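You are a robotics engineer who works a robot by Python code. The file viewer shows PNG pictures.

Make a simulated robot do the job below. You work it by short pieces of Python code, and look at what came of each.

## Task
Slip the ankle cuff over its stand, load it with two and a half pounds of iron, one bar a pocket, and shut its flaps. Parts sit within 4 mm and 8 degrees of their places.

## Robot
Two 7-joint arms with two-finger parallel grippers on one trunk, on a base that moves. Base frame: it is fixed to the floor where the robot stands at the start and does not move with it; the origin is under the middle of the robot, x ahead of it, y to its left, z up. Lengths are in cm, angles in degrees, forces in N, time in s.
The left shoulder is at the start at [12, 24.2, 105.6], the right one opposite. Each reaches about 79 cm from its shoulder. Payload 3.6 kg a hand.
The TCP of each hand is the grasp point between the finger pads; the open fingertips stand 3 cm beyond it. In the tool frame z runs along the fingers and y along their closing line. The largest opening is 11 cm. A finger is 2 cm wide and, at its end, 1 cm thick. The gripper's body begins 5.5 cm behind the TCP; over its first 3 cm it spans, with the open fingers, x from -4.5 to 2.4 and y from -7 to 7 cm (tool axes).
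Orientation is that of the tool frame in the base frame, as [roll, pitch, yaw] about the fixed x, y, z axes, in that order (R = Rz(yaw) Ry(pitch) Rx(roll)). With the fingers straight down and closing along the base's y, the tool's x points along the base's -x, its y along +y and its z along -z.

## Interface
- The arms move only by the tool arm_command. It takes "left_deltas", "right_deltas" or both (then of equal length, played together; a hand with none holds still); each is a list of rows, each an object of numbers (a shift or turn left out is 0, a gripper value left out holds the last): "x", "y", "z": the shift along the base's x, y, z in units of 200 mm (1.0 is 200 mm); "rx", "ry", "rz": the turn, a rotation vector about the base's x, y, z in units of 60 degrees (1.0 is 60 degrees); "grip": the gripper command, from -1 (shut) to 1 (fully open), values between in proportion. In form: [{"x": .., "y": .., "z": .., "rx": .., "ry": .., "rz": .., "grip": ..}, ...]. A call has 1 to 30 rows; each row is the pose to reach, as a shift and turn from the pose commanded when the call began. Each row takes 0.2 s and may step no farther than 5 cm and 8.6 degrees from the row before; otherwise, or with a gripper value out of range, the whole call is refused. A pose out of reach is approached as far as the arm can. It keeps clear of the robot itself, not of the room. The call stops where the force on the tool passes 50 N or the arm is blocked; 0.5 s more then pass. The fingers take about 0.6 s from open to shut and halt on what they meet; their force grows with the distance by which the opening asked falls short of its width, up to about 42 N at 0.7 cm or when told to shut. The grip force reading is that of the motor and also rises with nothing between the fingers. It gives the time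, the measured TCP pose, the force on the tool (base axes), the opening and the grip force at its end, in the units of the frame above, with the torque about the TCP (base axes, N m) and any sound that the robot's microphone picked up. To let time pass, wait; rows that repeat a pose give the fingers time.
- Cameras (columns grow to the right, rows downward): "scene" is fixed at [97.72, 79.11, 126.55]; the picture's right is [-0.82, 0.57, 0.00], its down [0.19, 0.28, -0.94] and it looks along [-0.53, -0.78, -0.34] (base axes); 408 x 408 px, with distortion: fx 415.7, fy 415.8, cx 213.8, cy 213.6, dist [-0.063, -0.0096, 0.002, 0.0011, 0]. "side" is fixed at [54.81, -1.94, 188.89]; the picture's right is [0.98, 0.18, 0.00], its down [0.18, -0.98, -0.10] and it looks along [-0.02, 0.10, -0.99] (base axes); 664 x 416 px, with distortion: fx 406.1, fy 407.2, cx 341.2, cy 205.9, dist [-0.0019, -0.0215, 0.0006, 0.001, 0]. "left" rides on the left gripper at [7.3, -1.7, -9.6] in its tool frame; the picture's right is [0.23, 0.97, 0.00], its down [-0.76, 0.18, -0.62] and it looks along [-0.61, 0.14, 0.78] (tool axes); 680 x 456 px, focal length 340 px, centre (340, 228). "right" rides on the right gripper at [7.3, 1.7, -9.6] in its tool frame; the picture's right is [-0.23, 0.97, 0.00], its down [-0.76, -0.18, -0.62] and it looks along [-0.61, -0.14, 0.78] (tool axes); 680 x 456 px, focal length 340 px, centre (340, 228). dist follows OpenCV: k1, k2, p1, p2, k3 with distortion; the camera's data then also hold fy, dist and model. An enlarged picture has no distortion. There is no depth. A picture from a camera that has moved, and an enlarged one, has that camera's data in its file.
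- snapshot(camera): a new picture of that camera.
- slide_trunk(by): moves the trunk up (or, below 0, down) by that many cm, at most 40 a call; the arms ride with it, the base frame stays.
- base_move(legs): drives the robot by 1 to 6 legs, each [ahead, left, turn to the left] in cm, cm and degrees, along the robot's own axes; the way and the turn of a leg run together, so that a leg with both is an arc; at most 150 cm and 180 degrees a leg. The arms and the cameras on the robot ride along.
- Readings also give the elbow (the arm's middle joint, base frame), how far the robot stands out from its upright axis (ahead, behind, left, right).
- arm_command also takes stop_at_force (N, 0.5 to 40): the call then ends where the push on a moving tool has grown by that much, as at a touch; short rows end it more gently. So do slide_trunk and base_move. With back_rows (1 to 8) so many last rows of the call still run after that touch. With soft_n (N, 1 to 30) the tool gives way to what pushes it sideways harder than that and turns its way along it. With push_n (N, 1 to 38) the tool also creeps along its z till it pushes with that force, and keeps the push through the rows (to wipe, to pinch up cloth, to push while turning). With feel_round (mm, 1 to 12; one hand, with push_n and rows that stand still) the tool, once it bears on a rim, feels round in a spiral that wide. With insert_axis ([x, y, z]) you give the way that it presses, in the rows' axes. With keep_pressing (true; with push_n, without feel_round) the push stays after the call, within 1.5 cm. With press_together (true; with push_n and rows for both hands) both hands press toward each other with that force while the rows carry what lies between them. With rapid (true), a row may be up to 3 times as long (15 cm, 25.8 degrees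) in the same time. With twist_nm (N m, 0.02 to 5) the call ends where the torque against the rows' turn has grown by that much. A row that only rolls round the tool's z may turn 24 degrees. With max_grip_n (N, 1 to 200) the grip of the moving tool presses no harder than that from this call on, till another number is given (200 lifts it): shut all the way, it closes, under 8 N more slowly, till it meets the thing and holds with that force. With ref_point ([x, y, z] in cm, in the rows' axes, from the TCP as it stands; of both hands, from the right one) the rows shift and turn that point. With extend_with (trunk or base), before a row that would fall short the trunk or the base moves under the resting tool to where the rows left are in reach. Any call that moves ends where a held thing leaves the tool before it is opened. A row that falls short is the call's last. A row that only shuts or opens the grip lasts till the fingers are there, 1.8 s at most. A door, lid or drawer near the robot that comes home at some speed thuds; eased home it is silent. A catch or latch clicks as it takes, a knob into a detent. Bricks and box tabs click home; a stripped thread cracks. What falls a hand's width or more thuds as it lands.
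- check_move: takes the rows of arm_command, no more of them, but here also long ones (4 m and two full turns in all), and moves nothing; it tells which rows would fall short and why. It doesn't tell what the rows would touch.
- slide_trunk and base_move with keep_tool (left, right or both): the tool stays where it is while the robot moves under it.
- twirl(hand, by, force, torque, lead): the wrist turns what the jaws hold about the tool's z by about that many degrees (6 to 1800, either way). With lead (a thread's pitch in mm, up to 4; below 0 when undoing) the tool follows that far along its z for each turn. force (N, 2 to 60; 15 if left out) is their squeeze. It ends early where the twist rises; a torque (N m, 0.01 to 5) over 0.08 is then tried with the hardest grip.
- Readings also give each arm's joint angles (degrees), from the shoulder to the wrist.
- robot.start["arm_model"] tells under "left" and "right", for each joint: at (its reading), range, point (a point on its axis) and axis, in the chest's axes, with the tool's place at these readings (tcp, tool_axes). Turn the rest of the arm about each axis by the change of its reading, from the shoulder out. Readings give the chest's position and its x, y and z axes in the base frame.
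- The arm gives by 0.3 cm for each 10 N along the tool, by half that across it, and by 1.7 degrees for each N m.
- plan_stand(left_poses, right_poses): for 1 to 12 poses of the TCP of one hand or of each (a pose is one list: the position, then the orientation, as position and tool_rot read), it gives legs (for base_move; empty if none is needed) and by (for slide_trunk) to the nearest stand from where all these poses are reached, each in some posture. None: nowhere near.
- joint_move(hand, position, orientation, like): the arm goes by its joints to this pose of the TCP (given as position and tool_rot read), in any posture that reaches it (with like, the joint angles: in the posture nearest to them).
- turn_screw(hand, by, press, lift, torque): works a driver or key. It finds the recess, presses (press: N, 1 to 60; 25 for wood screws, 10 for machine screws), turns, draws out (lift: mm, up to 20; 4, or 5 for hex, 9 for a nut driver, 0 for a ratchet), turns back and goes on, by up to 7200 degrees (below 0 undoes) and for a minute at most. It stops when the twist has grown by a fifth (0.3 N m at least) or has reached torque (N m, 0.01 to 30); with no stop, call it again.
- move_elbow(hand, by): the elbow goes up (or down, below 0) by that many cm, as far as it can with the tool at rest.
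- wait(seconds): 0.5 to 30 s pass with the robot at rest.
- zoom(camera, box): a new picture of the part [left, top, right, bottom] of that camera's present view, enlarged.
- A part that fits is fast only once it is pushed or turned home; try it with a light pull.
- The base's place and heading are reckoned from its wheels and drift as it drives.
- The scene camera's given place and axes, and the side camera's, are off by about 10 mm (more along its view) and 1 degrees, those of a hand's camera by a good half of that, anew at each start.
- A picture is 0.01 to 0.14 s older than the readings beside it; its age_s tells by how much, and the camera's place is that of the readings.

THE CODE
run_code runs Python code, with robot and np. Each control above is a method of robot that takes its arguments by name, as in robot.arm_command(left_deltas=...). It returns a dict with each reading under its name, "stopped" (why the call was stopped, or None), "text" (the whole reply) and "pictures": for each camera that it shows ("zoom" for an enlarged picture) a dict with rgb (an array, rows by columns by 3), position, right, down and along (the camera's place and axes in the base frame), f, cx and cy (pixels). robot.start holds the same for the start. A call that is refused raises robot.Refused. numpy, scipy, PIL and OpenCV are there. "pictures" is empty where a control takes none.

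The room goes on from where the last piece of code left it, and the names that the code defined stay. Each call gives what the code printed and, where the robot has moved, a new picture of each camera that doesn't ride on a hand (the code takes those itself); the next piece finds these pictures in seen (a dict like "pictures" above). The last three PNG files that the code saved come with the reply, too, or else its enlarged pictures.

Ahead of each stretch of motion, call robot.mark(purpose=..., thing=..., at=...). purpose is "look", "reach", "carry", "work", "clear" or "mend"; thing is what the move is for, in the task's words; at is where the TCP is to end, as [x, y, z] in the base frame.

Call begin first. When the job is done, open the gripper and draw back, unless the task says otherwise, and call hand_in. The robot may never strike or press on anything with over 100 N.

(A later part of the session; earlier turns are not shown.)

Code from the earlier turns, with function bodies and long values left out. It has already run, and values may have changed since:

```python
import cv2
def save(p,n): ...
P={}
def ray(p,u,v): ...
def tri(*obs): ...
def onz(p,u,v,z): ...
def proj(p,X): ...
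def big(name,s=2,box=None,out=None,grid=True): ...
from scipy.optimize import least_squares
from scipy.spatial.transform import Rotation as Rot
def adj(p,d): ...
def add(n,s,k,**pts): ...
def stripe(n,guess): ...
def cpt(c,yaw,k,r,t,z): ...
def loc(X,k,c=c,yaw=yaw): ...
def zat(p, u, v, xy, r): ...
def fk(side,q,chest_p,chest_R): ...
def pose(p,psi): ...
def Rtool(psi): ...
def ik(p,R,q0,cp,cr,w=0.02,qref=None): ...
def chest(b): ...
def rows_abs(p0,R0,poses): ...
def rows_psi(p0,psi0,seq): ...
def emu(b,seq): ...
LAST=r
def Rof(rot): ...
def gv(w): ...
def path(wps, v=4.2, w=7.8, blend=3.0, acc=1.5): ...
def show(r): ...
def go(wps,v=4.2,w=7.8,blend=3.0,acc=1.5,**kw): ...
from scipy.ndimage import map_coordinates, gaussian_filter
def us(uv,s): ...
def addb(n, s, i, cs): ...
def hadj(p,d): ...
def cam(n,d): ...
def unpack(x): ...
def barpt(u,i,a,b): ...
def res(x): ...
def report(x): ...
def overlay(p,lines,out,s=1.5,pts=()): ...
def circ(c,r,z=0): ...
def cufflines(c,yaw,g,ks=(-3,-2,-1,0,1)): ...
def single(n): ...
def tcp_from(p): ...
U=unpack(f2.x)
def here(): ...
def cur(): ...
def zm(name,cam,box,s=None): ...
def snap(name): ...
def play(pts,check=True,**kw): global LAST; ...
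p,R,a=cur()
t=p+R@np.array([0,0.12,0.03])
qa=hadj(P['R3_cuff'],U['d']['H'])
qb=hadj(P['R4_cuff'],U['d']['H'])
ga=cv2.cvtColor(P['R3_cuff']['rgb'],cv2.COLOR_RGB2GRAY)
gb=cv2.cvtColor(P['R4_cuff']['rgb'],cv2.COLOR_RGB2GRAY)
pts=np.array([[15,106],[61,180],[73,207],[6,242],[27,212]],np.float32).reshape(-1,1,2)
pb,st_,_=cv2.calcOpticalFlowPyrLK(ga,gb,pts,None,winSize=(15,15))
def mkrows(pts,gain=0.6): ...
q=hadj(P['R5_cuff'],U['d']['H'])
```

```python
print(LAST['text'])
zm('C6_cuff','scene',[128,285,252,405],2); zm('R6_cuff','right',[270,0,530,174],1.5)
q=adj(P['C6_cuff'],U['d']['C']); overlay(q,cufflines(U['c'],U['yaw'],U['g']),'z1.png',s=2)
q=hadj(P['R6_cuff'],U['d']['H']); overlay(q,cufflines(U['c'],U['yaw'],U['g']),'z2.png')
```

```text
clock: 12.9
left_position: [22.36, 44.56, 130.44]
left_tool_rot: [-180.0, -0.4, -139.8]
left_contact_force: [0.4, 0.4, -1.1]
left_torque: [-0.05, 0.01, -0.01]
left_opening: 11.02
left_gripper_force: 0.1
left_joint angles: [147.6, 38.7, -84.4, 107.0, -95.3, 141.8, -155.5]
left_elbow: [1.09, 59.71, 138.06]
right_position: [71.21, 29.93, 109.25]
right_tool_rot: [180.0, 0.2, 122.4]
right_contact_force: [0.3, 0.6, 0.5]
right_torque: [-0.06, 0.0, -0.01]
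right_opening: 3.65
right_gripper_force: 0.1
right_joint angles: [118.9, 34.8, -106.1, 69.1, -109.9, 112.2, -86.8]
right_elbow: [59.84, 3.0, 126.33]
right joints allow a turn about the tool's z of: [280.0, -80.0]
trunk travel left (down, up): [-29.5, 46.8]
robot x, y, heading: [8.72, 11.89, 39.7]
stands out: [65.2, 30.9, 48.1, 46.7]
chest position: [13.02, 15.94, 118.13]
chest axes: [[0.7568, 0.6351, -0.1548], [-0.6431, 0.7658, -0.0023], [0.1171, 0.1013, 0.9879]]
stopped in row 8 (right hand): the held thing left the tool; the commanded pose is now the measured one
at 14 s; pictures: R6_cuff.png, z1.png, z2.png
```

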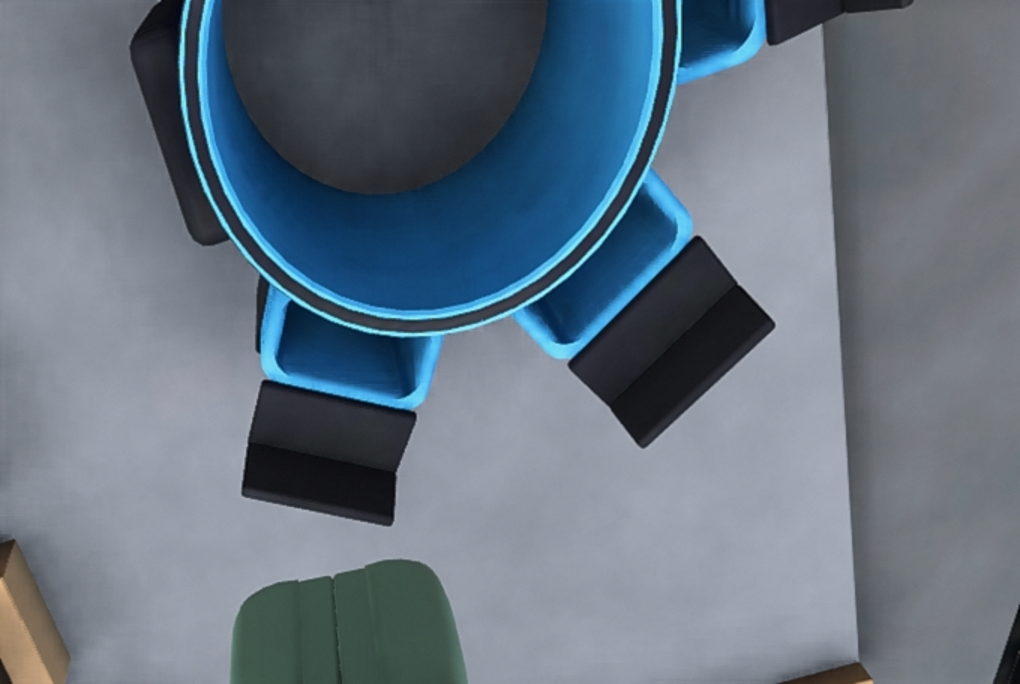

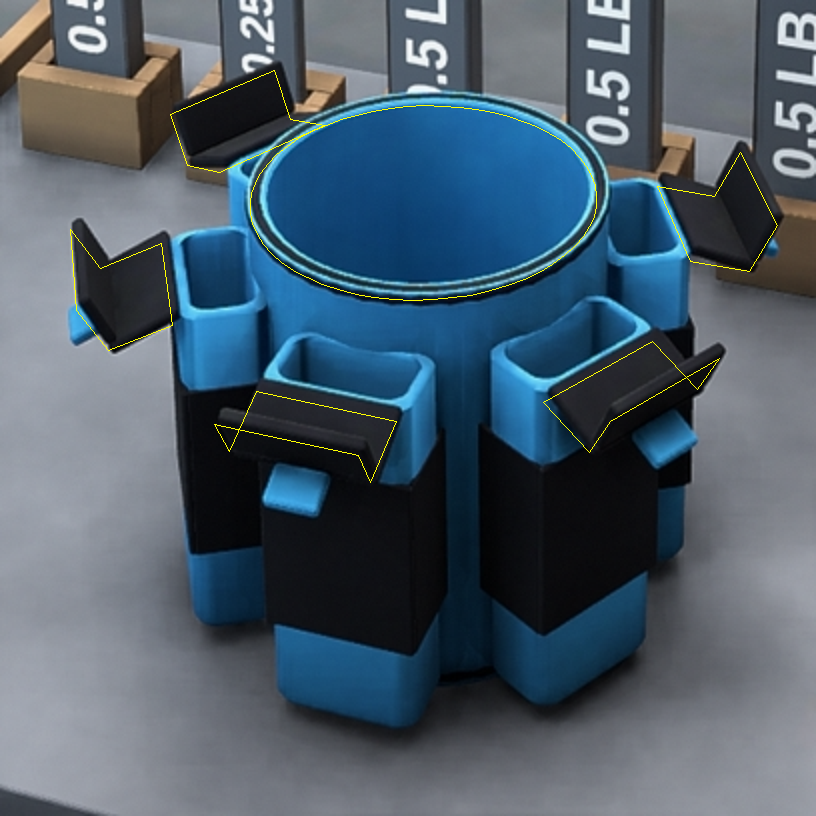

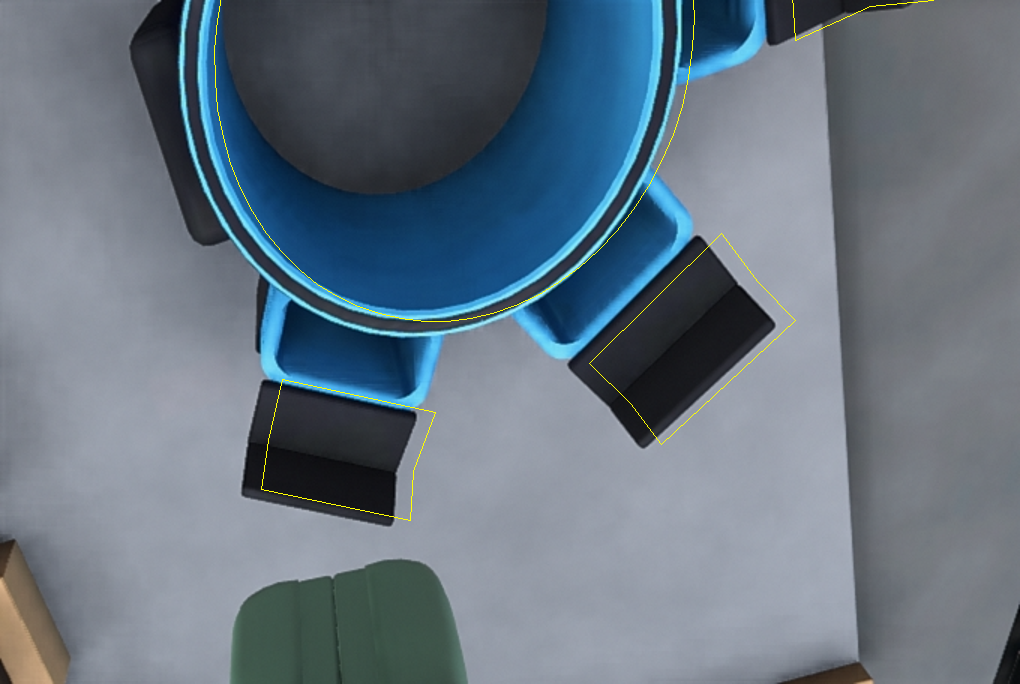

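```python
c,yaw=U['c'],U['yaw']
q=hadj(P['R1_cuff'],U['d']['H'])
for uv in [(450,218),(386,232),(528,212)]:
    X=zat(q,*us(uv,1.5),c[:2],4.05); print('label top',loc(X,2,c,yaw))
q=hadj(P['R2_cuff'],U['d']['H'])
for nm,uv,k in [('p0 in outer',(545,22),0),('p0 in inner',(520,100),0),('p0 side-',(612,95),0),('p0 side+',(462,40),0),('p1 outer',(255,98),1),('p1 inner',(318,160),1),('p1 +',(240,187),1),('p1 -',(338,72),1),('p-1 outer',(714,260),-1),('p-1 lip',(725,260),-1),('p-1 +',(680,193),-1),('p-1 -',(680,335),-1)]:
    print(nm,loc(onz(q,*us(uv,1.5),c[2]-1.5),k,c,yaw))
zm('R6_f','right',[320,130,420,230],1.5); zm('C6_f','scene',[145,165,210,230],2)
p=P['R6_f']; q=hadj(p,U['d']['H'])
def tool_onx(q,u,v,x):
    o,d=ray(q,u,v); o=q['R'].T@(o-q['tcp']); d=q['R'].T@d; return o+d*(x-o[0])/d[0]
q=hadj(P['R6_cuff'],U['d']['H'])
for uv in [(333,576),(400,559),(432,567),(300,581),(245,596),(232,640),(452,610),(465,670)]: print(uv,tool_onx(q,*us(uv,1.5),1.0))
```

```text
label top [ 4.05  0.04 -2.56]
label top [ 3.67  1.71 -3.02]
label top [ 3.7  -1.65 -2.89]
p0 in outer [ 5.47  0.17 -1.5 ]
p0 in inner [ 4.21  0.13 -1.5 ]
p0 side- [ 4.8  -1.45 -1.5 ]
p0 side+ [ 4.77  1.48 -1.5 ]
p1 outer [ 5.53  0.03 -1.5 ]
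p1 inner [ 4.01 -0.09 -1.5 ]
p1 + [ 4.69  1.37 -1.5 ]
p1 - [ 4.8 -1.4 -1.5]
p-1 outer [ 5.46  0.04 -1.5 ]
p-1 lip [ 5.68 -0.01 -1.5 ]
p-1 + [ 4.83  1.47 -1.5 ]
p-1 - [ 4.73 -1.39 -1.5 ]
(333, 576) [1.   0.01 2.94]
(400, 559) [1.   0.69 3.01]
(432, 567) [1.   0.98 2.68]
(300, 581) [ 1.   -0.33  2.99]
(245, 596) [ 1.   -0.9   2.91]
(232, 640) [ 1.   -1.01  2.01]
(452, 610) [1.   1.07 1.71]
(465, 670) [1.   1.06 0.58]
at 14 s; pictures: R6_f.png, C6_f.png
```

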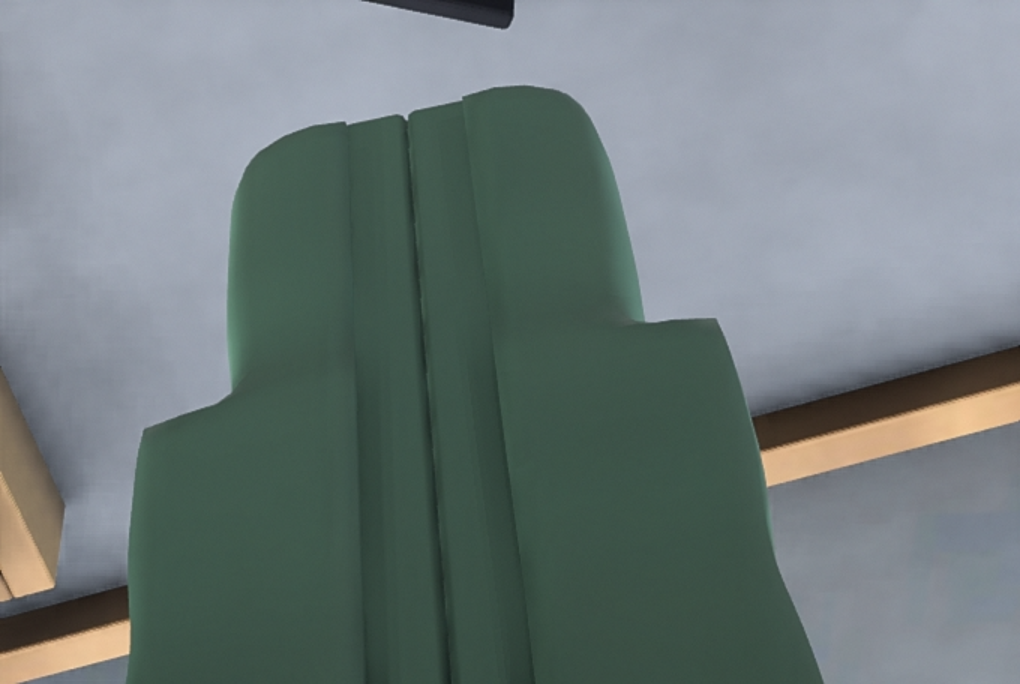

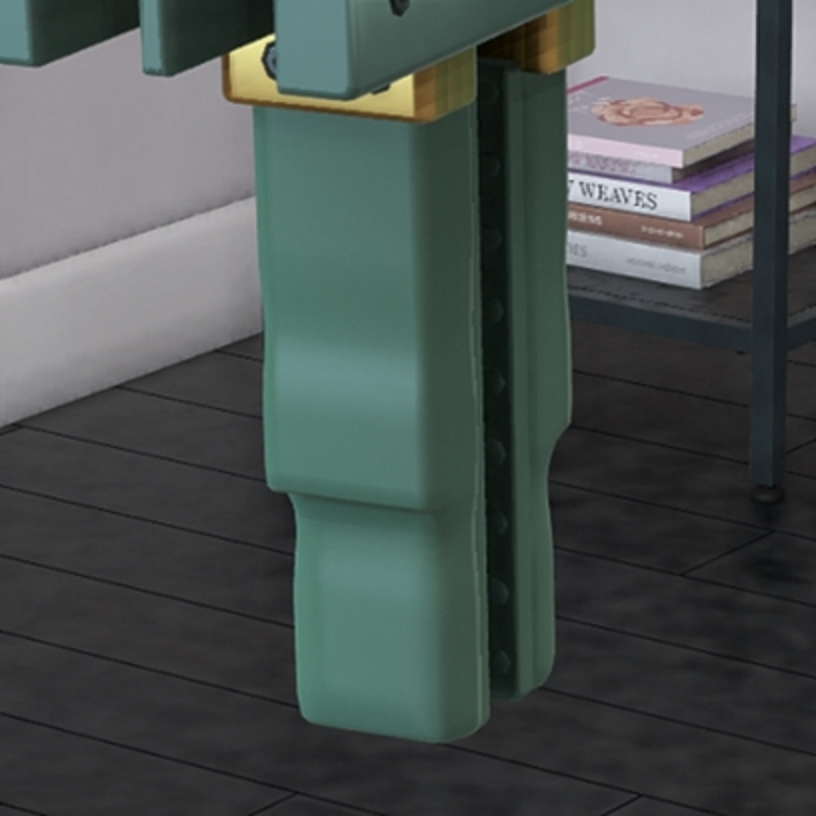

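```python
def stripe_pts(q,c,span=0.6,minc=35,step=6):
    g=q['rgb'][:,:,1:].astype(float).mean(2); H,W=g.shape; out=[]
    rs=np.arange(3.87-span-.3,3.87+span+.3,0.01)
    for a in np.radians(np.arange(0,360,step)):
        prof=0; ok=True
        for da in (-0.015,0,0.015):
            X=np.stack([c[0]+rs*np.cos(a+da),c[1]+rs*np.sin(a+da),np.full_like(rs,c[2])],1); uv=proj(q,X)
            if uv.min()<1 or uv[:,0].max()>W-2 or uv[:,1].max()>H-2: ok=False;break
            prof=prof+map_coordinates(g,[uv[:,1],uv[:,0]],order=1)/3
        if not ok: continue
        i=np.arange(25,len(rs)-25)
        sc=np.minimum(np.maximum(prof[i-18],prof[i-15]),np.maximum(prof[i+14],prof[i+17]))-np.maximum(prof[i-5],prof[i+5])
        j=i[np.argmax(sc)]
        if sc.max()<minc: continue
        d=np.gradient(prof); j1=j-22+np.argmin(d[j-22:j-2]); j2=j+2+np.argmax(d[j+2:j+22]); r=(rs[j1]+rs[j2])/2
        out.append(proj(q,[c[0]+r*np.cos(a),c[1]+r*np.sin(a),c[2]])[0])
    return np.array(out)
def fit_ring(q,c,rr=None,free='z'):
    c=np.array(c,float)
    for span in (0.6,0.2):
        pts=stripe_pts(q,c,span)
        def r(x):
            z=x[2] if free=='z' else c[2]; R_=rr if free=='z' else x[2]
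            return [(np.linalg.norm(onz(q,u,v,z)[:2]-x[:2])-R_)/0.02 for u,v in pts]
        s=least_squares(r,np.r_[c[:2],c[2] if free=='z' else 3.87],loss='cauchy')
        c[:2]=s.x[:2]
        if free=='z': c[2]=s.x[2]
    good=np.abs(s.fun)<3
    return s.x,pts[good],(len(pts),int(good.sum()),round(float(np.std(s.fun[good])*.02),3))
RP={}
for n,c0 in [('R1_cuff',c),('R2_cuff',c),('R3_cuff',c),('R4_cuff',c),('C_cuff',c),('S_cuff',c),('C3_hand',c),('C4_hand',c),('R6_cuff',c-[.3,.2,0]),('C6_cuff',c-[.3,.2,0])]:
    q=cam(n,U['d']); x,pts,info=fit_ring(q,c0,free='r'); RP[n]=pts; print(n,x,info)
```

```text
R1_cuff [71.93 33.98  3.88] (60, 60, 0.005)
R2_cuff [71.8  33.95  3.87] (60, 60, 0.004)
R3_cuff [71.97 34.08  3.85] (60, 60, 0.004)
R4_cuff [71.96 34.13  3.82] (60, 60, 0.005)
C_cuff [71.82 33.9   3.88] (60, 60, 0.01)
S_cuff [71.81 34.    3.87] (60, 60, 0.004)
C3_hand [71.82 33.91  3.88] (42, 42, 0.007)
C4_hand [71.87 33.94  3.88] (46, 46, 0.009)
R6_cuff [71.47 33.77  3.87] (34, 34, 0.005)
C6_cuff [71.51 33.62  3.88] (60, 60, 0.012)
at 14 s; pictures: none, as the robot has not moved
```

```python
robot.mark(purpose='mend',thing='ankle cuff',at=[71.65,33.8,94.1])
go([([71.65,33.8,101],127.5,8.55),([71.65,33.8,97.0],127.5,8.55)],v=3.0,acc=1.0,max_grip_n=200)
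zm('R7_cuff','right',[130,10,610,332],1.5)
RR=3.872
def ring_in_tool(name,c0):
    q=hadj(P[name],U['d']['H']); x,pts,info=fit_ring(q,c0,rr=RR); RP[name]=pts
    print(name,'ring',x,info,'tool',q['R'].T@(x-q['tcp'])); return q,x
q,x=ring_in_tool('R7_cuff',[71.6,33.8,93.3]); overlay(q,cufflines(x,yaw,U['g']),'z1.png')
for n in ('R2_cuff','R3_cuff','R4_cuff'): ring_in_tool(n,c)
```

```text
t 16.6 stopped None pos [71.79, 33.81, 97.1] rot [179.9, -0.3, 127.3] F [0.5, 0.6, -0.4] T [0.02, 0.0, 0.03] open 8.53 gF 0.0 q [103.8, 27.9, -104.4, 60.5, -109.9, 98.0, -85.9] chest [13.03, 15.53, 118.13]
  | right joints allow a turn about the tool's z of: [270.0, -80.0]
  cam-tcp [71.74 33.8  97.02] psi 127.41 tilt [-0.05  0.04] aim [71.65 33.8  97.  ] rows 7
R7_cuff ring [71.62 33.8  93.3 ] (60, 60, 0.005) tool [ 0.07 -0.09  3.72]
R2_cuff ring [71.8  33.95 93.34] (60, 60, 0.004) tool [-0.48  0.19  9.29]
R3_cuff ring [71.99 34.05 93.28] (60, 60, 0.004) tool [-0.04  0.14  1.96]
R4_cuff ring [72.01 34.05 93.19] (60, 60, 0.005) tool [-0.02 -0.01  1.9 ]
at 17 s; pictures: scene, side, R7_cuff.png, z1.png
```

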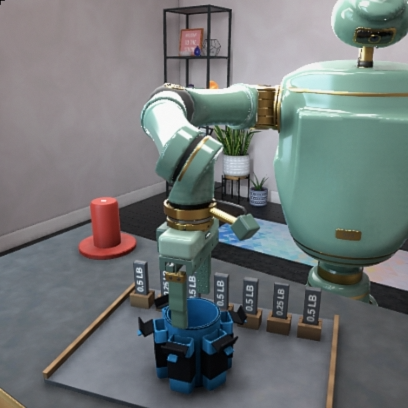

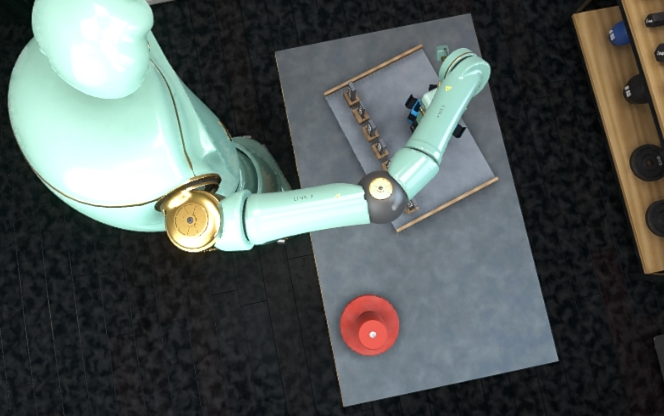

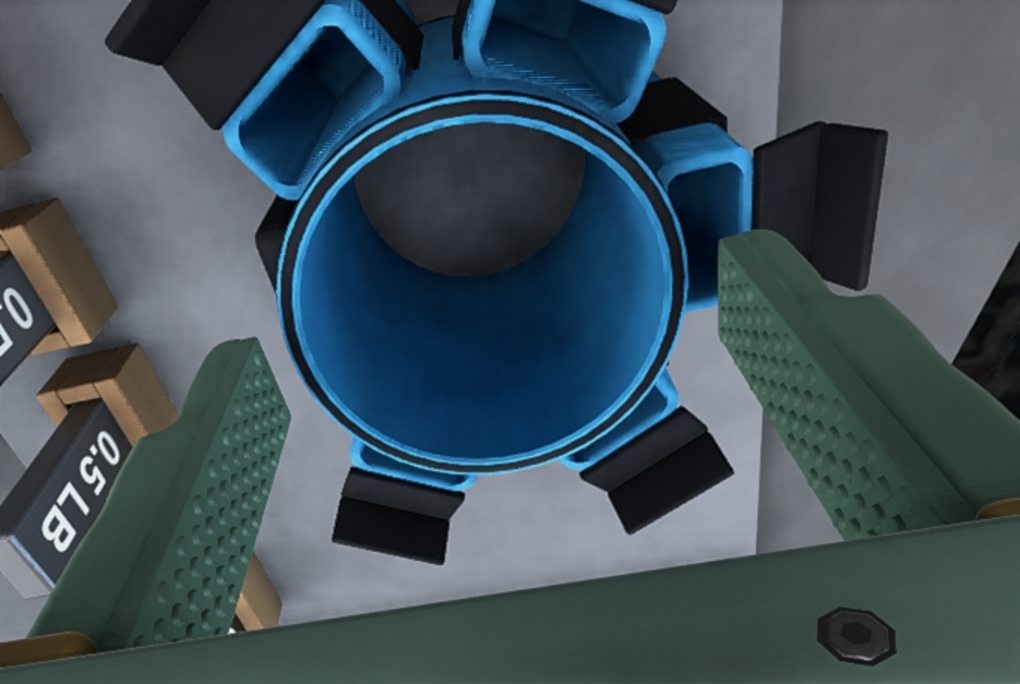

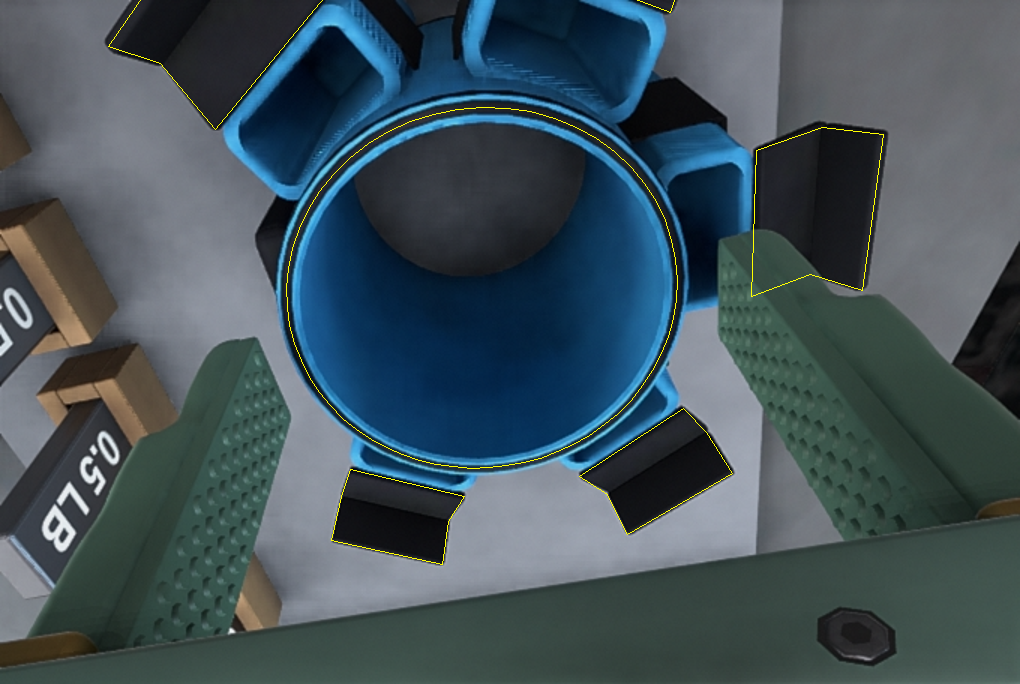

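```python
def line(t,psi,n,w=None,first=None):
    p,R,a=cur(); t=np.array(t,float); out=[]
    for i in range(1,n+1):
        s=i/n; sx=min(1,i/first) if first else s
        out.append((np.r_[p[:2]+(t[:2]-p[:2])*sx,p[2]+(t[2]-p[2])*s],a+(psi-a)*sx,w))
    return out
play(line([71.60,33.78,94.05],127.5,6,first=1),stop_at_force=6)
zm('R8_cuff','right',[130,40,610,362],1.5); zm('C8_hand','scene',[150,275,235,360],2); ring_in_tool('R8_cuff',x);
```

```text
t 18.2 stopped None pos [71.68, 33.74, 94.08] rot [179.9, -0.3, 127.2] F [0.9, 0.2, 0.4] T [0.02, 0.01, -0.02] open 8.53 gF 0.1 q [100.5, 27.6, -104.2, 59.9, -110.2, 94.8, -84.4] chest [13.04, 15.54, 118.12]
  | right joints allow a turn about the tool's z of: [270.0, -90.0]
  cam-tcp [71.63 33.79 94.02] psi 127.29 tilt [-0.05 -0.05] aim [71.6  33.78 94.05] rows 6
R8_cuff ring [71.58 33.83 93.26] (60, 60, 0.005) tool [ 0.06 -0.02  0.76]
at 18 s; pictures: scene, side, R8_cuff.png, C8_hand.png
```

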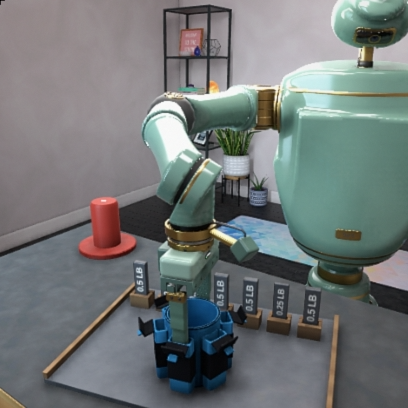

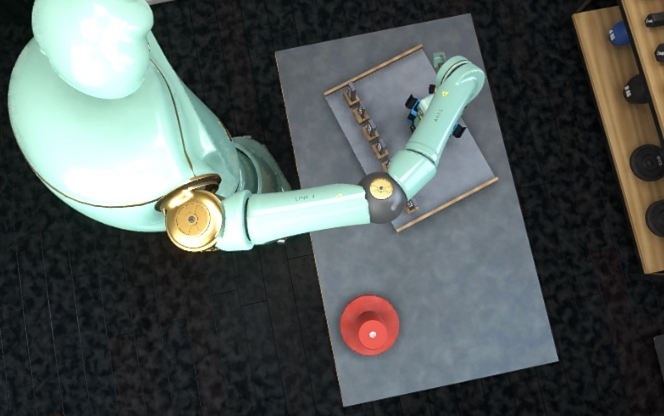

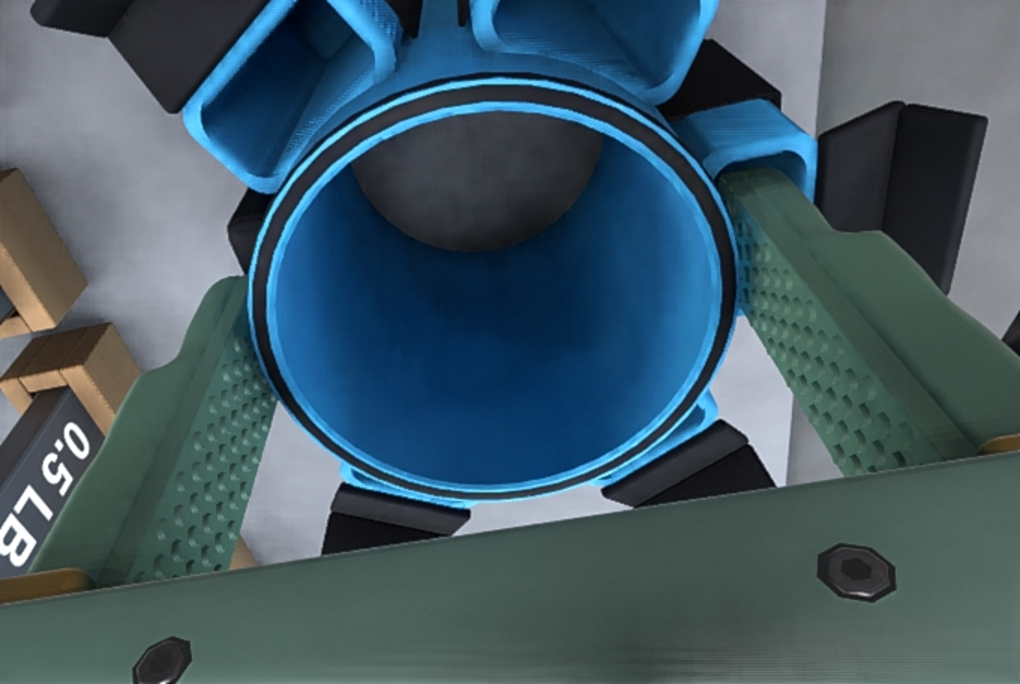

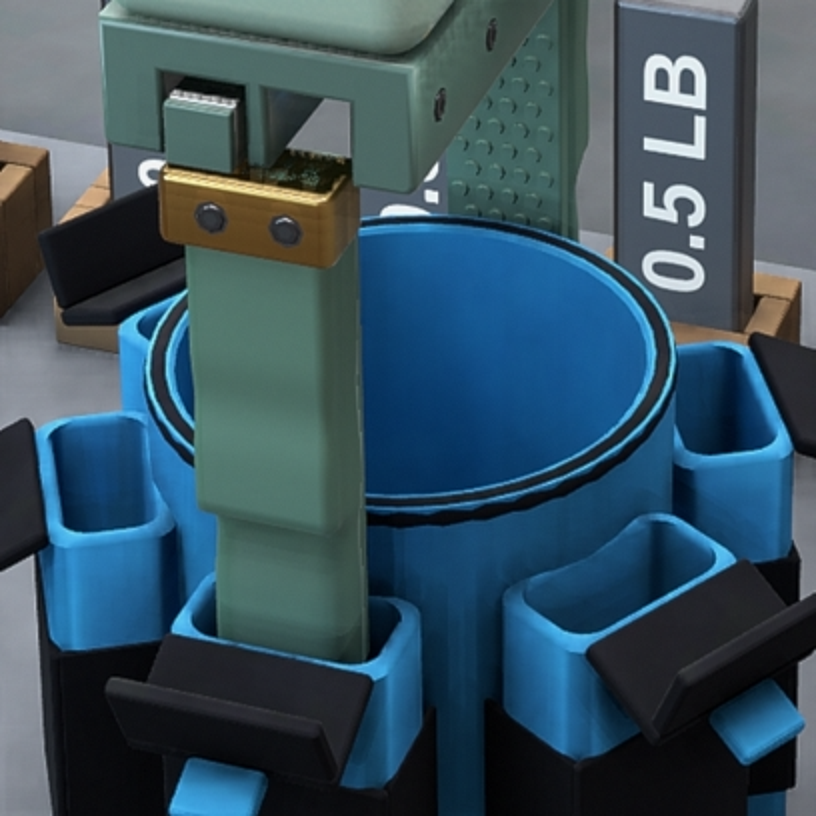

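```python
def grip(w,**kw):
    global LAST
    LAST=robot.arm_command(right_deltas=[dict(grip=gv(w))],**kw); show(LAST); return LAST
grip(0.0)
zm('R9_cuff','right',[130,40,610,362],1.5); ring_in_tool('R9_cuff',x)
p,R,a=cur()
play([(p+[0,0,dz],a,None) for dz in (0.3,0.9,1.6,2.0)])
zm('R10_cuff','right',[130,40,610,362],1.5); ring_in_tool('R10_cuff',x+[0,0,1.9]); zm('C10','scene',[128,275,258,405],2);
```

```text
t 19.3 stopped None pos [71.69, 33.72, 94.13] rot [-179.9, -0.2, 127.6] F [-0.1, -0.2, 0.1] T [-0.01, 0.01, -0.01] open 7.97 gF 42.1 q [100.6, 27.6, -104.3, 59.9, -110.1, 94.9, -85.0] chest [13.04, 15.55, 118.12]
  | right joints allow a turn about the tool's z of: [270.0, -90.0]
R9_cuff ring [71.67 33.85 93.23] (60, 60, 0.005) tool [ 0.05 -0.09  0.83]
t 20.5 stopped None pos [71.65, 33.73, 96.05] rot [-179.9, -0.2, 127.6] F [0.1, 0.3, -0.8] T [-0.03, 0.0, -0.01] open 7.97 gF 42.1 q [102.9, 28.0, -104.5, 60.7, -109.9, 97.0, -85.7] chest [13.05, 15.54, 118.12]
  | right joints allow a turn about the tool's z of: [270.0, -80.0]
  cam-tcp [71.59 33.67 96.05] psi 127.7 tilt [-0.07  0.11] aim [71.77 33.86 96.06] rows 4
R10_cuff ring [71.49 33.66 95.22] (60, 60, 0.005) tool [ 0.05 -0.08  0.83]
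at 21 s; pictures: scene, side, R9_cuff.png, R10_cuff.png, C10.png
```

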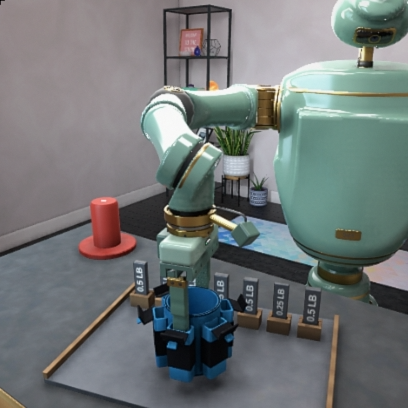

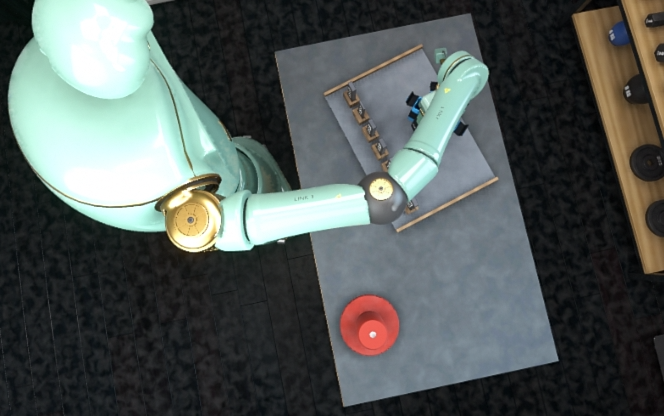

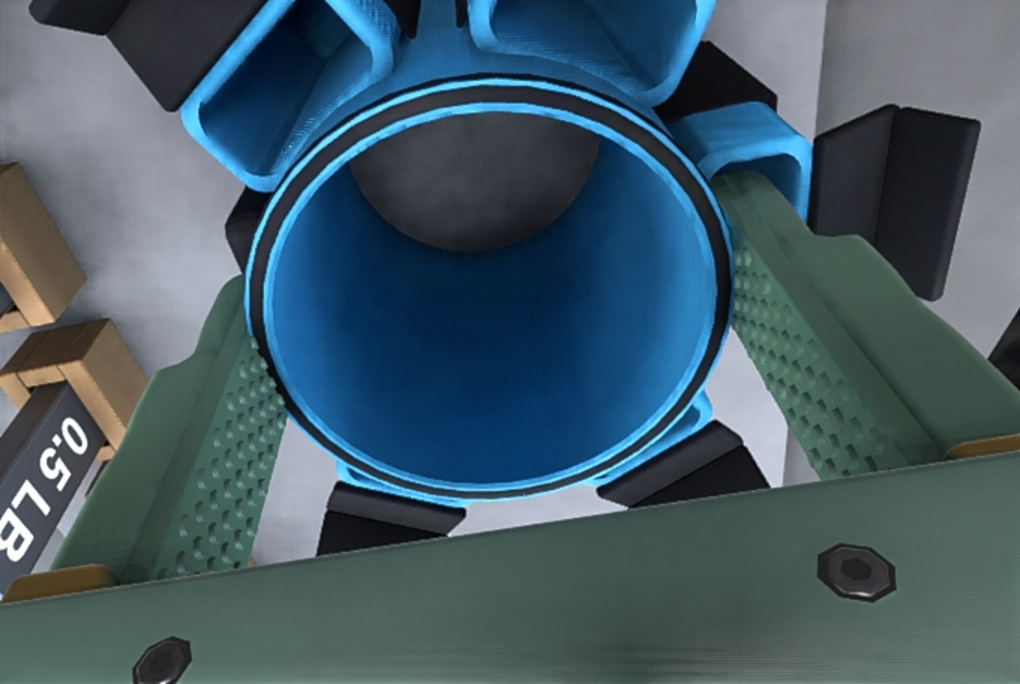

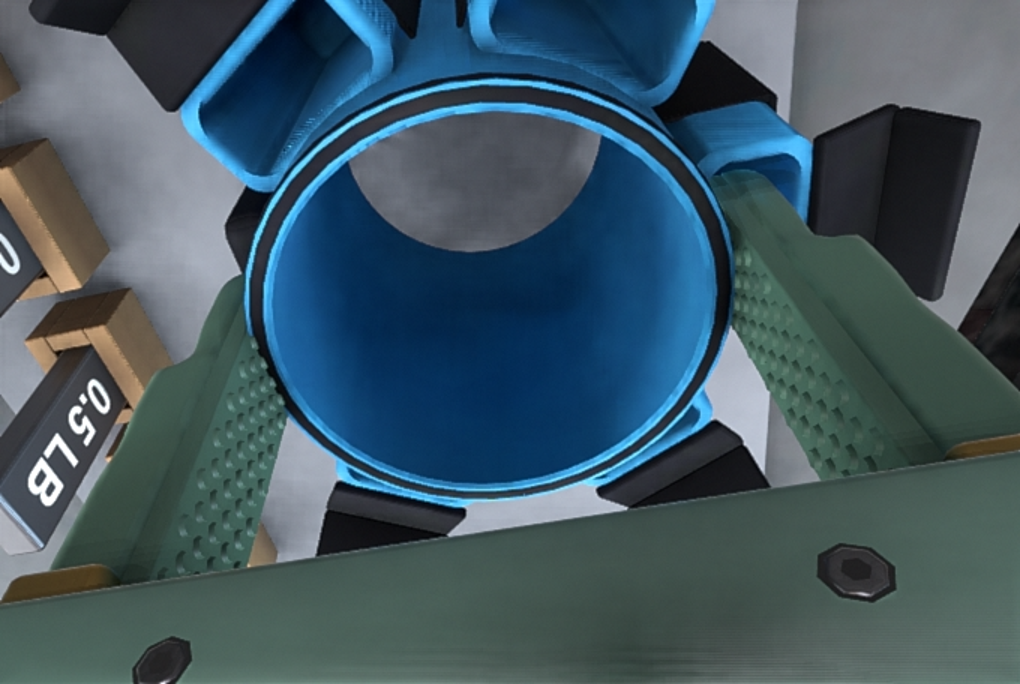

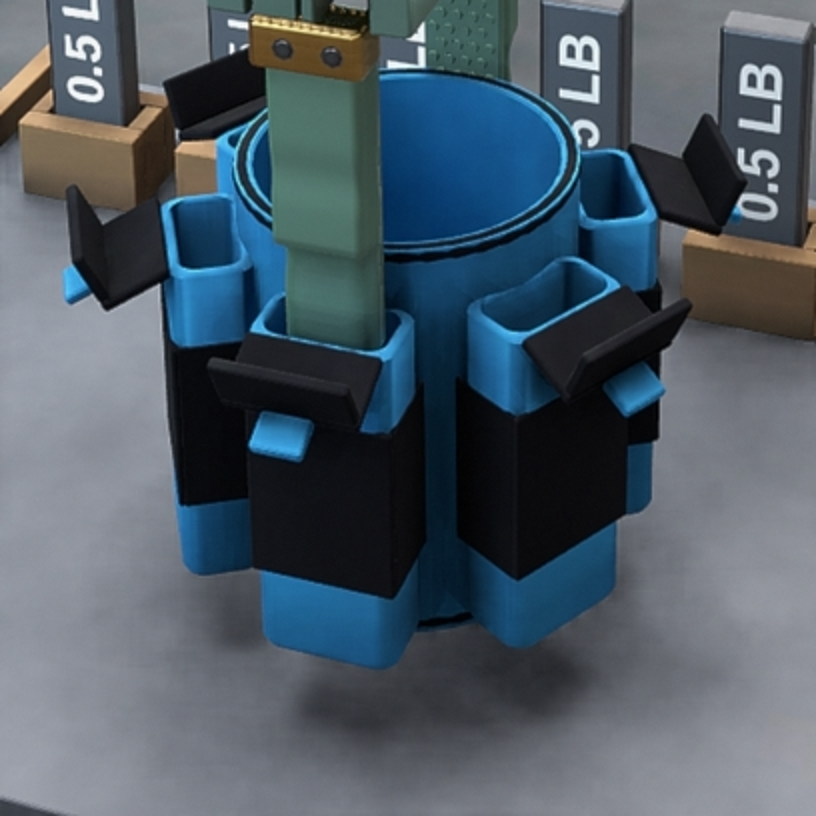

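```python
robot.mark(purpose='carry',thing='ankle cuff',at=[64.9,-19.5,94.8])
go([([71.5,33.4,108.0],127.5),([65.6,-14.5,108.4],70),([64.9,-19.5,107.5],67.5)],v=3.6,acc=0.9,blend=5)
zm('R11_cuff','right',[130,40,610,362],1.5); zm('C11','scene',[62,140,152,230],2)
p,R,a=cur(); q,x=ring_in_tool('R11_cuff',p-[0,0,.83]); overlay(q,[circ(U['st'],3.12),circ(U['st'],.7)],'z1.png')
```

```text
t 25.3 stopped None pos [64.99, -19.39, 107.63] rot [179.7, 0.1, 67.6] F [0.7, -0.1, -0.6] T [0.0, -0.03, -0.01] open 7.97 gF 41.8 q [108.4, 115.8, -80.0, 108.1, -143.0, 140.8, -89.9] chest [12.86, 15.39, 118.8]
  | right joints allow a turn about the tool's z of: [270.0, -100.0]
  cam-tcp [ 64.97 -19.25 107.68] psi 67.61 tilt [ 0.06 -0.26] aim [ 64.9 -19.5 107.5] rows 21
R11_cuff ring [ 64.92 -19.18 106.88] (60, 60, 0.006) tool [ 0.05 -0.08  0.81]
at 25 s; pictures: scene, side, R11_cuff.png, C11.png, z1.png
```

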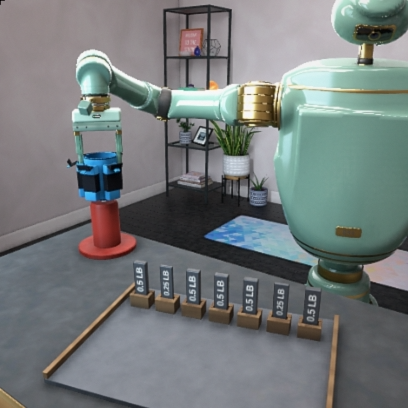

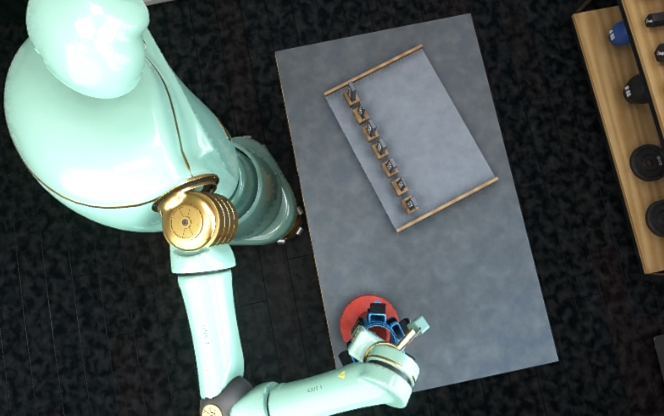

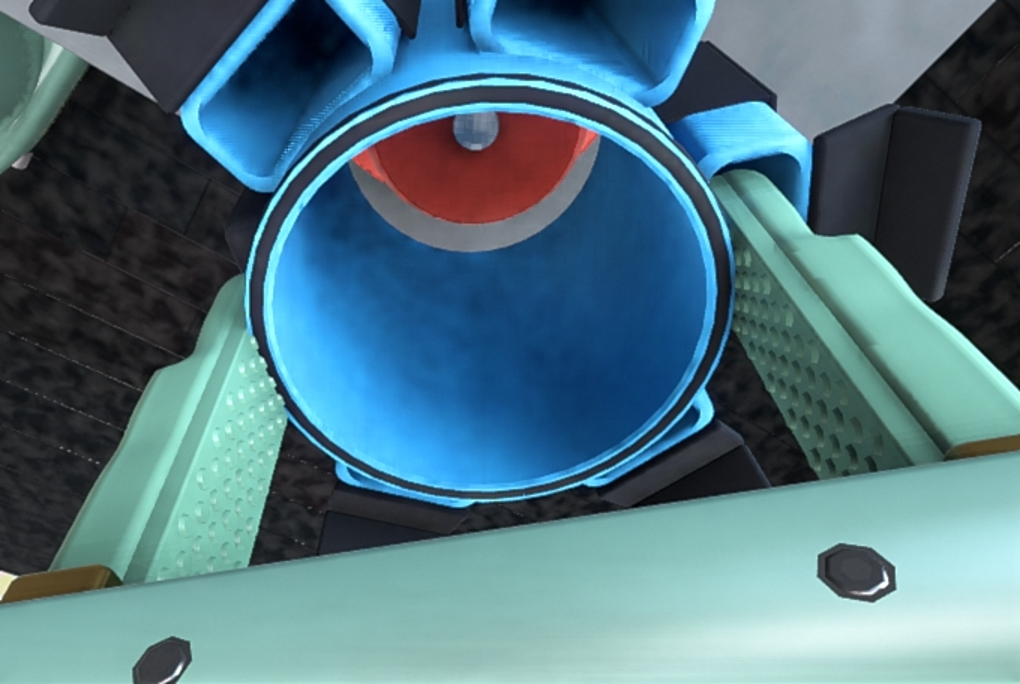

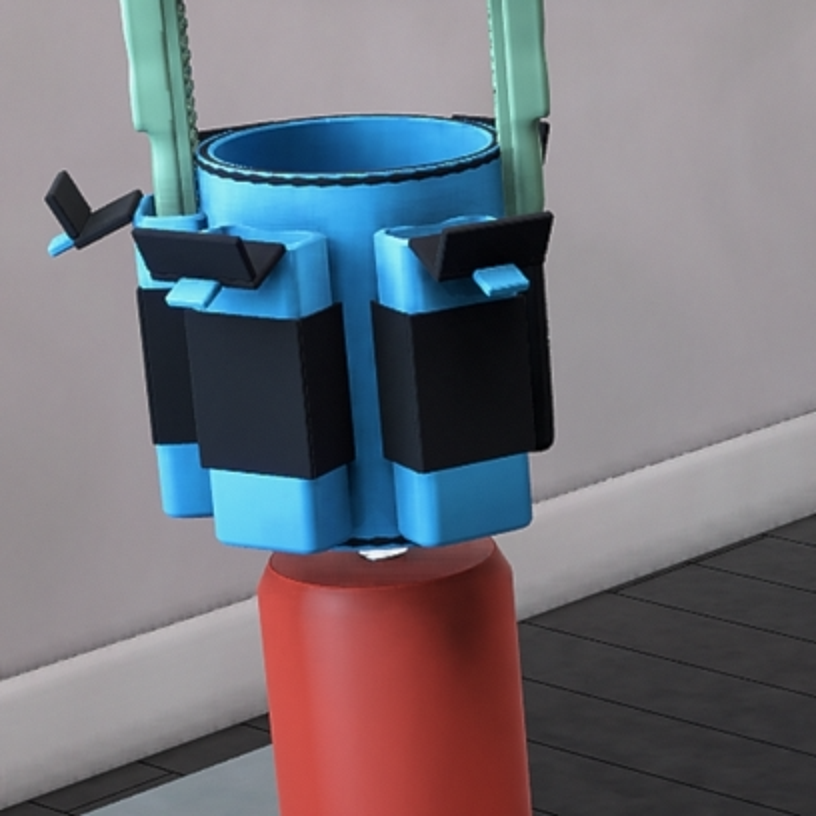

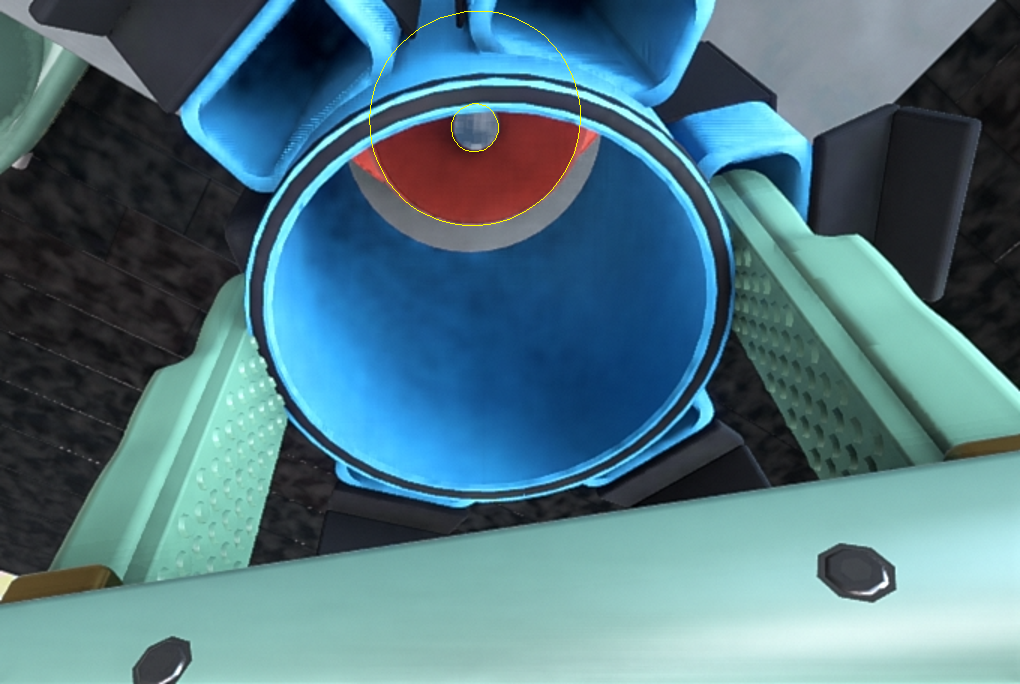

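```python
zm('R11_in','right',[280,80,430,180],1.5); qi=hadj(P['R11_in'],U['d']['H'])
def edge_circle(q,c,r0,span,angs,f,sign=1):
    g=f(q['rgb'].astype(float)); rs=np.arange(r0-span,r0+span,.01); out=[]; H,W=g.shape
    for a in np.radians(angs):
        uv=proj(q,np.stack([c[0]+rs*np.cos(a),c[1]+rs*np.sin(a),np.full_like(rs,c[2])],1))
        if uv.min()<1 or uv[:,0].max()>W-2 or uv[:,1].max()>H-2: continue
        pr=gaussian_filter(map_coordinates(g,[uv[:,1],uv[:,0]],order=1),2); j=np.argmax(sign*np.gradient(pr)); out.append([c[0]+rs[j]*np.cos(a),c[1]+rs[j]*np.sin(a)])
    out=np.array(out); s=least_squares(lambda v:(np.linalg.norm(out-v[:2],axis=1)-v[2])/.02,np.r_[c[:2],r0],loss='cauchy'); return s.x,np.median(np.abs(s.fun))*.02
print('mouth',edge_circle(qi,x-[0,0,10.2],3.6,.25,np.arange(180,310,4),lambda im:im[:,:,2]-im[:,:,0]))
print('post',edge_circle(qi,U['st'],3.1,.3,np.arange(200,300,4),lambda im:im[:,:,1]-im[:,:,0]))
print('dot',edge_circle(qi,U['st'],.7,.3,np.arange(130,360,6),lambda im:im[:,:,0]-im[:,:,1]))
qq=hadj(P['R8_cuff'],U['d']['H']); print('mouth before grip',edge_circle(qq,np.array([71.58,33.83,93.26-10.2]),3.6,.25,np.arange(240,370,4),lambda im:im[:,:,2]-im[:,:,0]))
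```

```text
mouth (array([ 64.95, -19.22,   3.61]), np.float64(0.001987818964642063))
post (array([ 65.07, -19.27,   3.39]), np.float64(0.004087339514512678))
dot (array([ 64.94, -19.53,   0.68]), np.float64(0.0027555887408602375))
mouth before grip (array([71.53, 33.87,  3.64]), np.float64(0.003829965151607606))
at 25 s; pictures: R11_in.png
```

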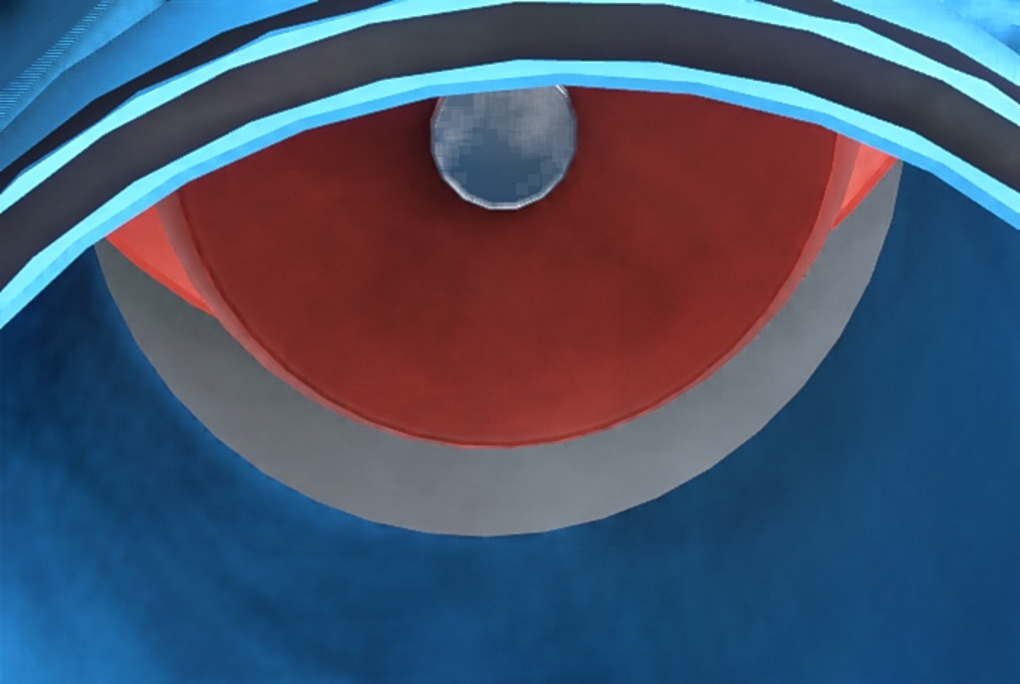

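```python
qc=adj(P['C11'],U['d']['C'])
def atxy(q,u,v,xy):
    o,d=ray(q,u,v); t=(np.array(xy)-o[:2])@d[:2]/(d[:2]@d[:2]); return o+t*d
Xr=atxy(qc,*us((349,146),2),(64.92,-19.18)); Xd=atxy(qc,*us((383,550),2),(64.94,-19.53)); print(Xr,Xd)
zpost=106.88-(Xr[2]-Xd[2]); dot=edge_circle(qi,np.r_[U['st'][:2],zpost],.7,.3,np.arange(130,360,6),lambda im:im[:,:,0]-im[:,:,1])[0]; print(zpost,dot)
p,R,a=cur(); t=p[:2]+dot[:2]-np.array([64.95,-19.22]); print(t)
zs=[107.3,106.8,106.2,105.5,104.5,103,101.5,100,98.5,97,96.2,95.7,95.35,95.05,94.8,94.55,94.3]
play([(np.r_[t,z],67.5,None) for z in zs],stop_at_force=6)
zm('R12_cuff','right',[130,40,610,362],1.5); zm('C12','scene',[62,180,152,270],2)
p,R,a=cur(); q,x=ring_in_tool('R12_cuff',p-[0,0,.83])
```

```text
[ 64.97 -19.2  106.92] [ 64.91 -19.52  95.28]
95.24466136004305 [ 64.94 -19.53   0.68]
[ 64.96 -19.57]
t 31.8 stopped stopped in row 17 (right hand): the force on the tool changed by as much as was asked; the commanded pose now lies on the row's line, as far along as the tool got pos [64.93, -19.81, 94.51] rot [179.7, 0.1, 67.1] F [0.8, -0.8, 2.2] T [0.05, 0.01, 0.01] open 7.97 gF 41.8 q [114.5, 120.5, -105.6, 109.3, -134.2, 110.7, -73.0] chest [12.92, 15.44, 118.28]
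  | right joints allow a turn about the tool's z of: [260.0, -110.0]
  | stopped in row 17 (right hand): the force on the tool changed by as much as was asked; the commanded pose now lies on the row's line, as far along as the tool got
  cam-tcp [ 64.8  -19.82  94.65] psi 67.19 tilt [ 0.03 -0.28] aim [ 64.96 -19.57  94.3 ] rows 17
R12_cuff ring [ 64.74 -19.75  93.83] (38, 38, 0.007) tool [ 0.05 -0.08  0.82]
at 32 s; pictures: scene, side, R12_cuff.png, C12.png
```

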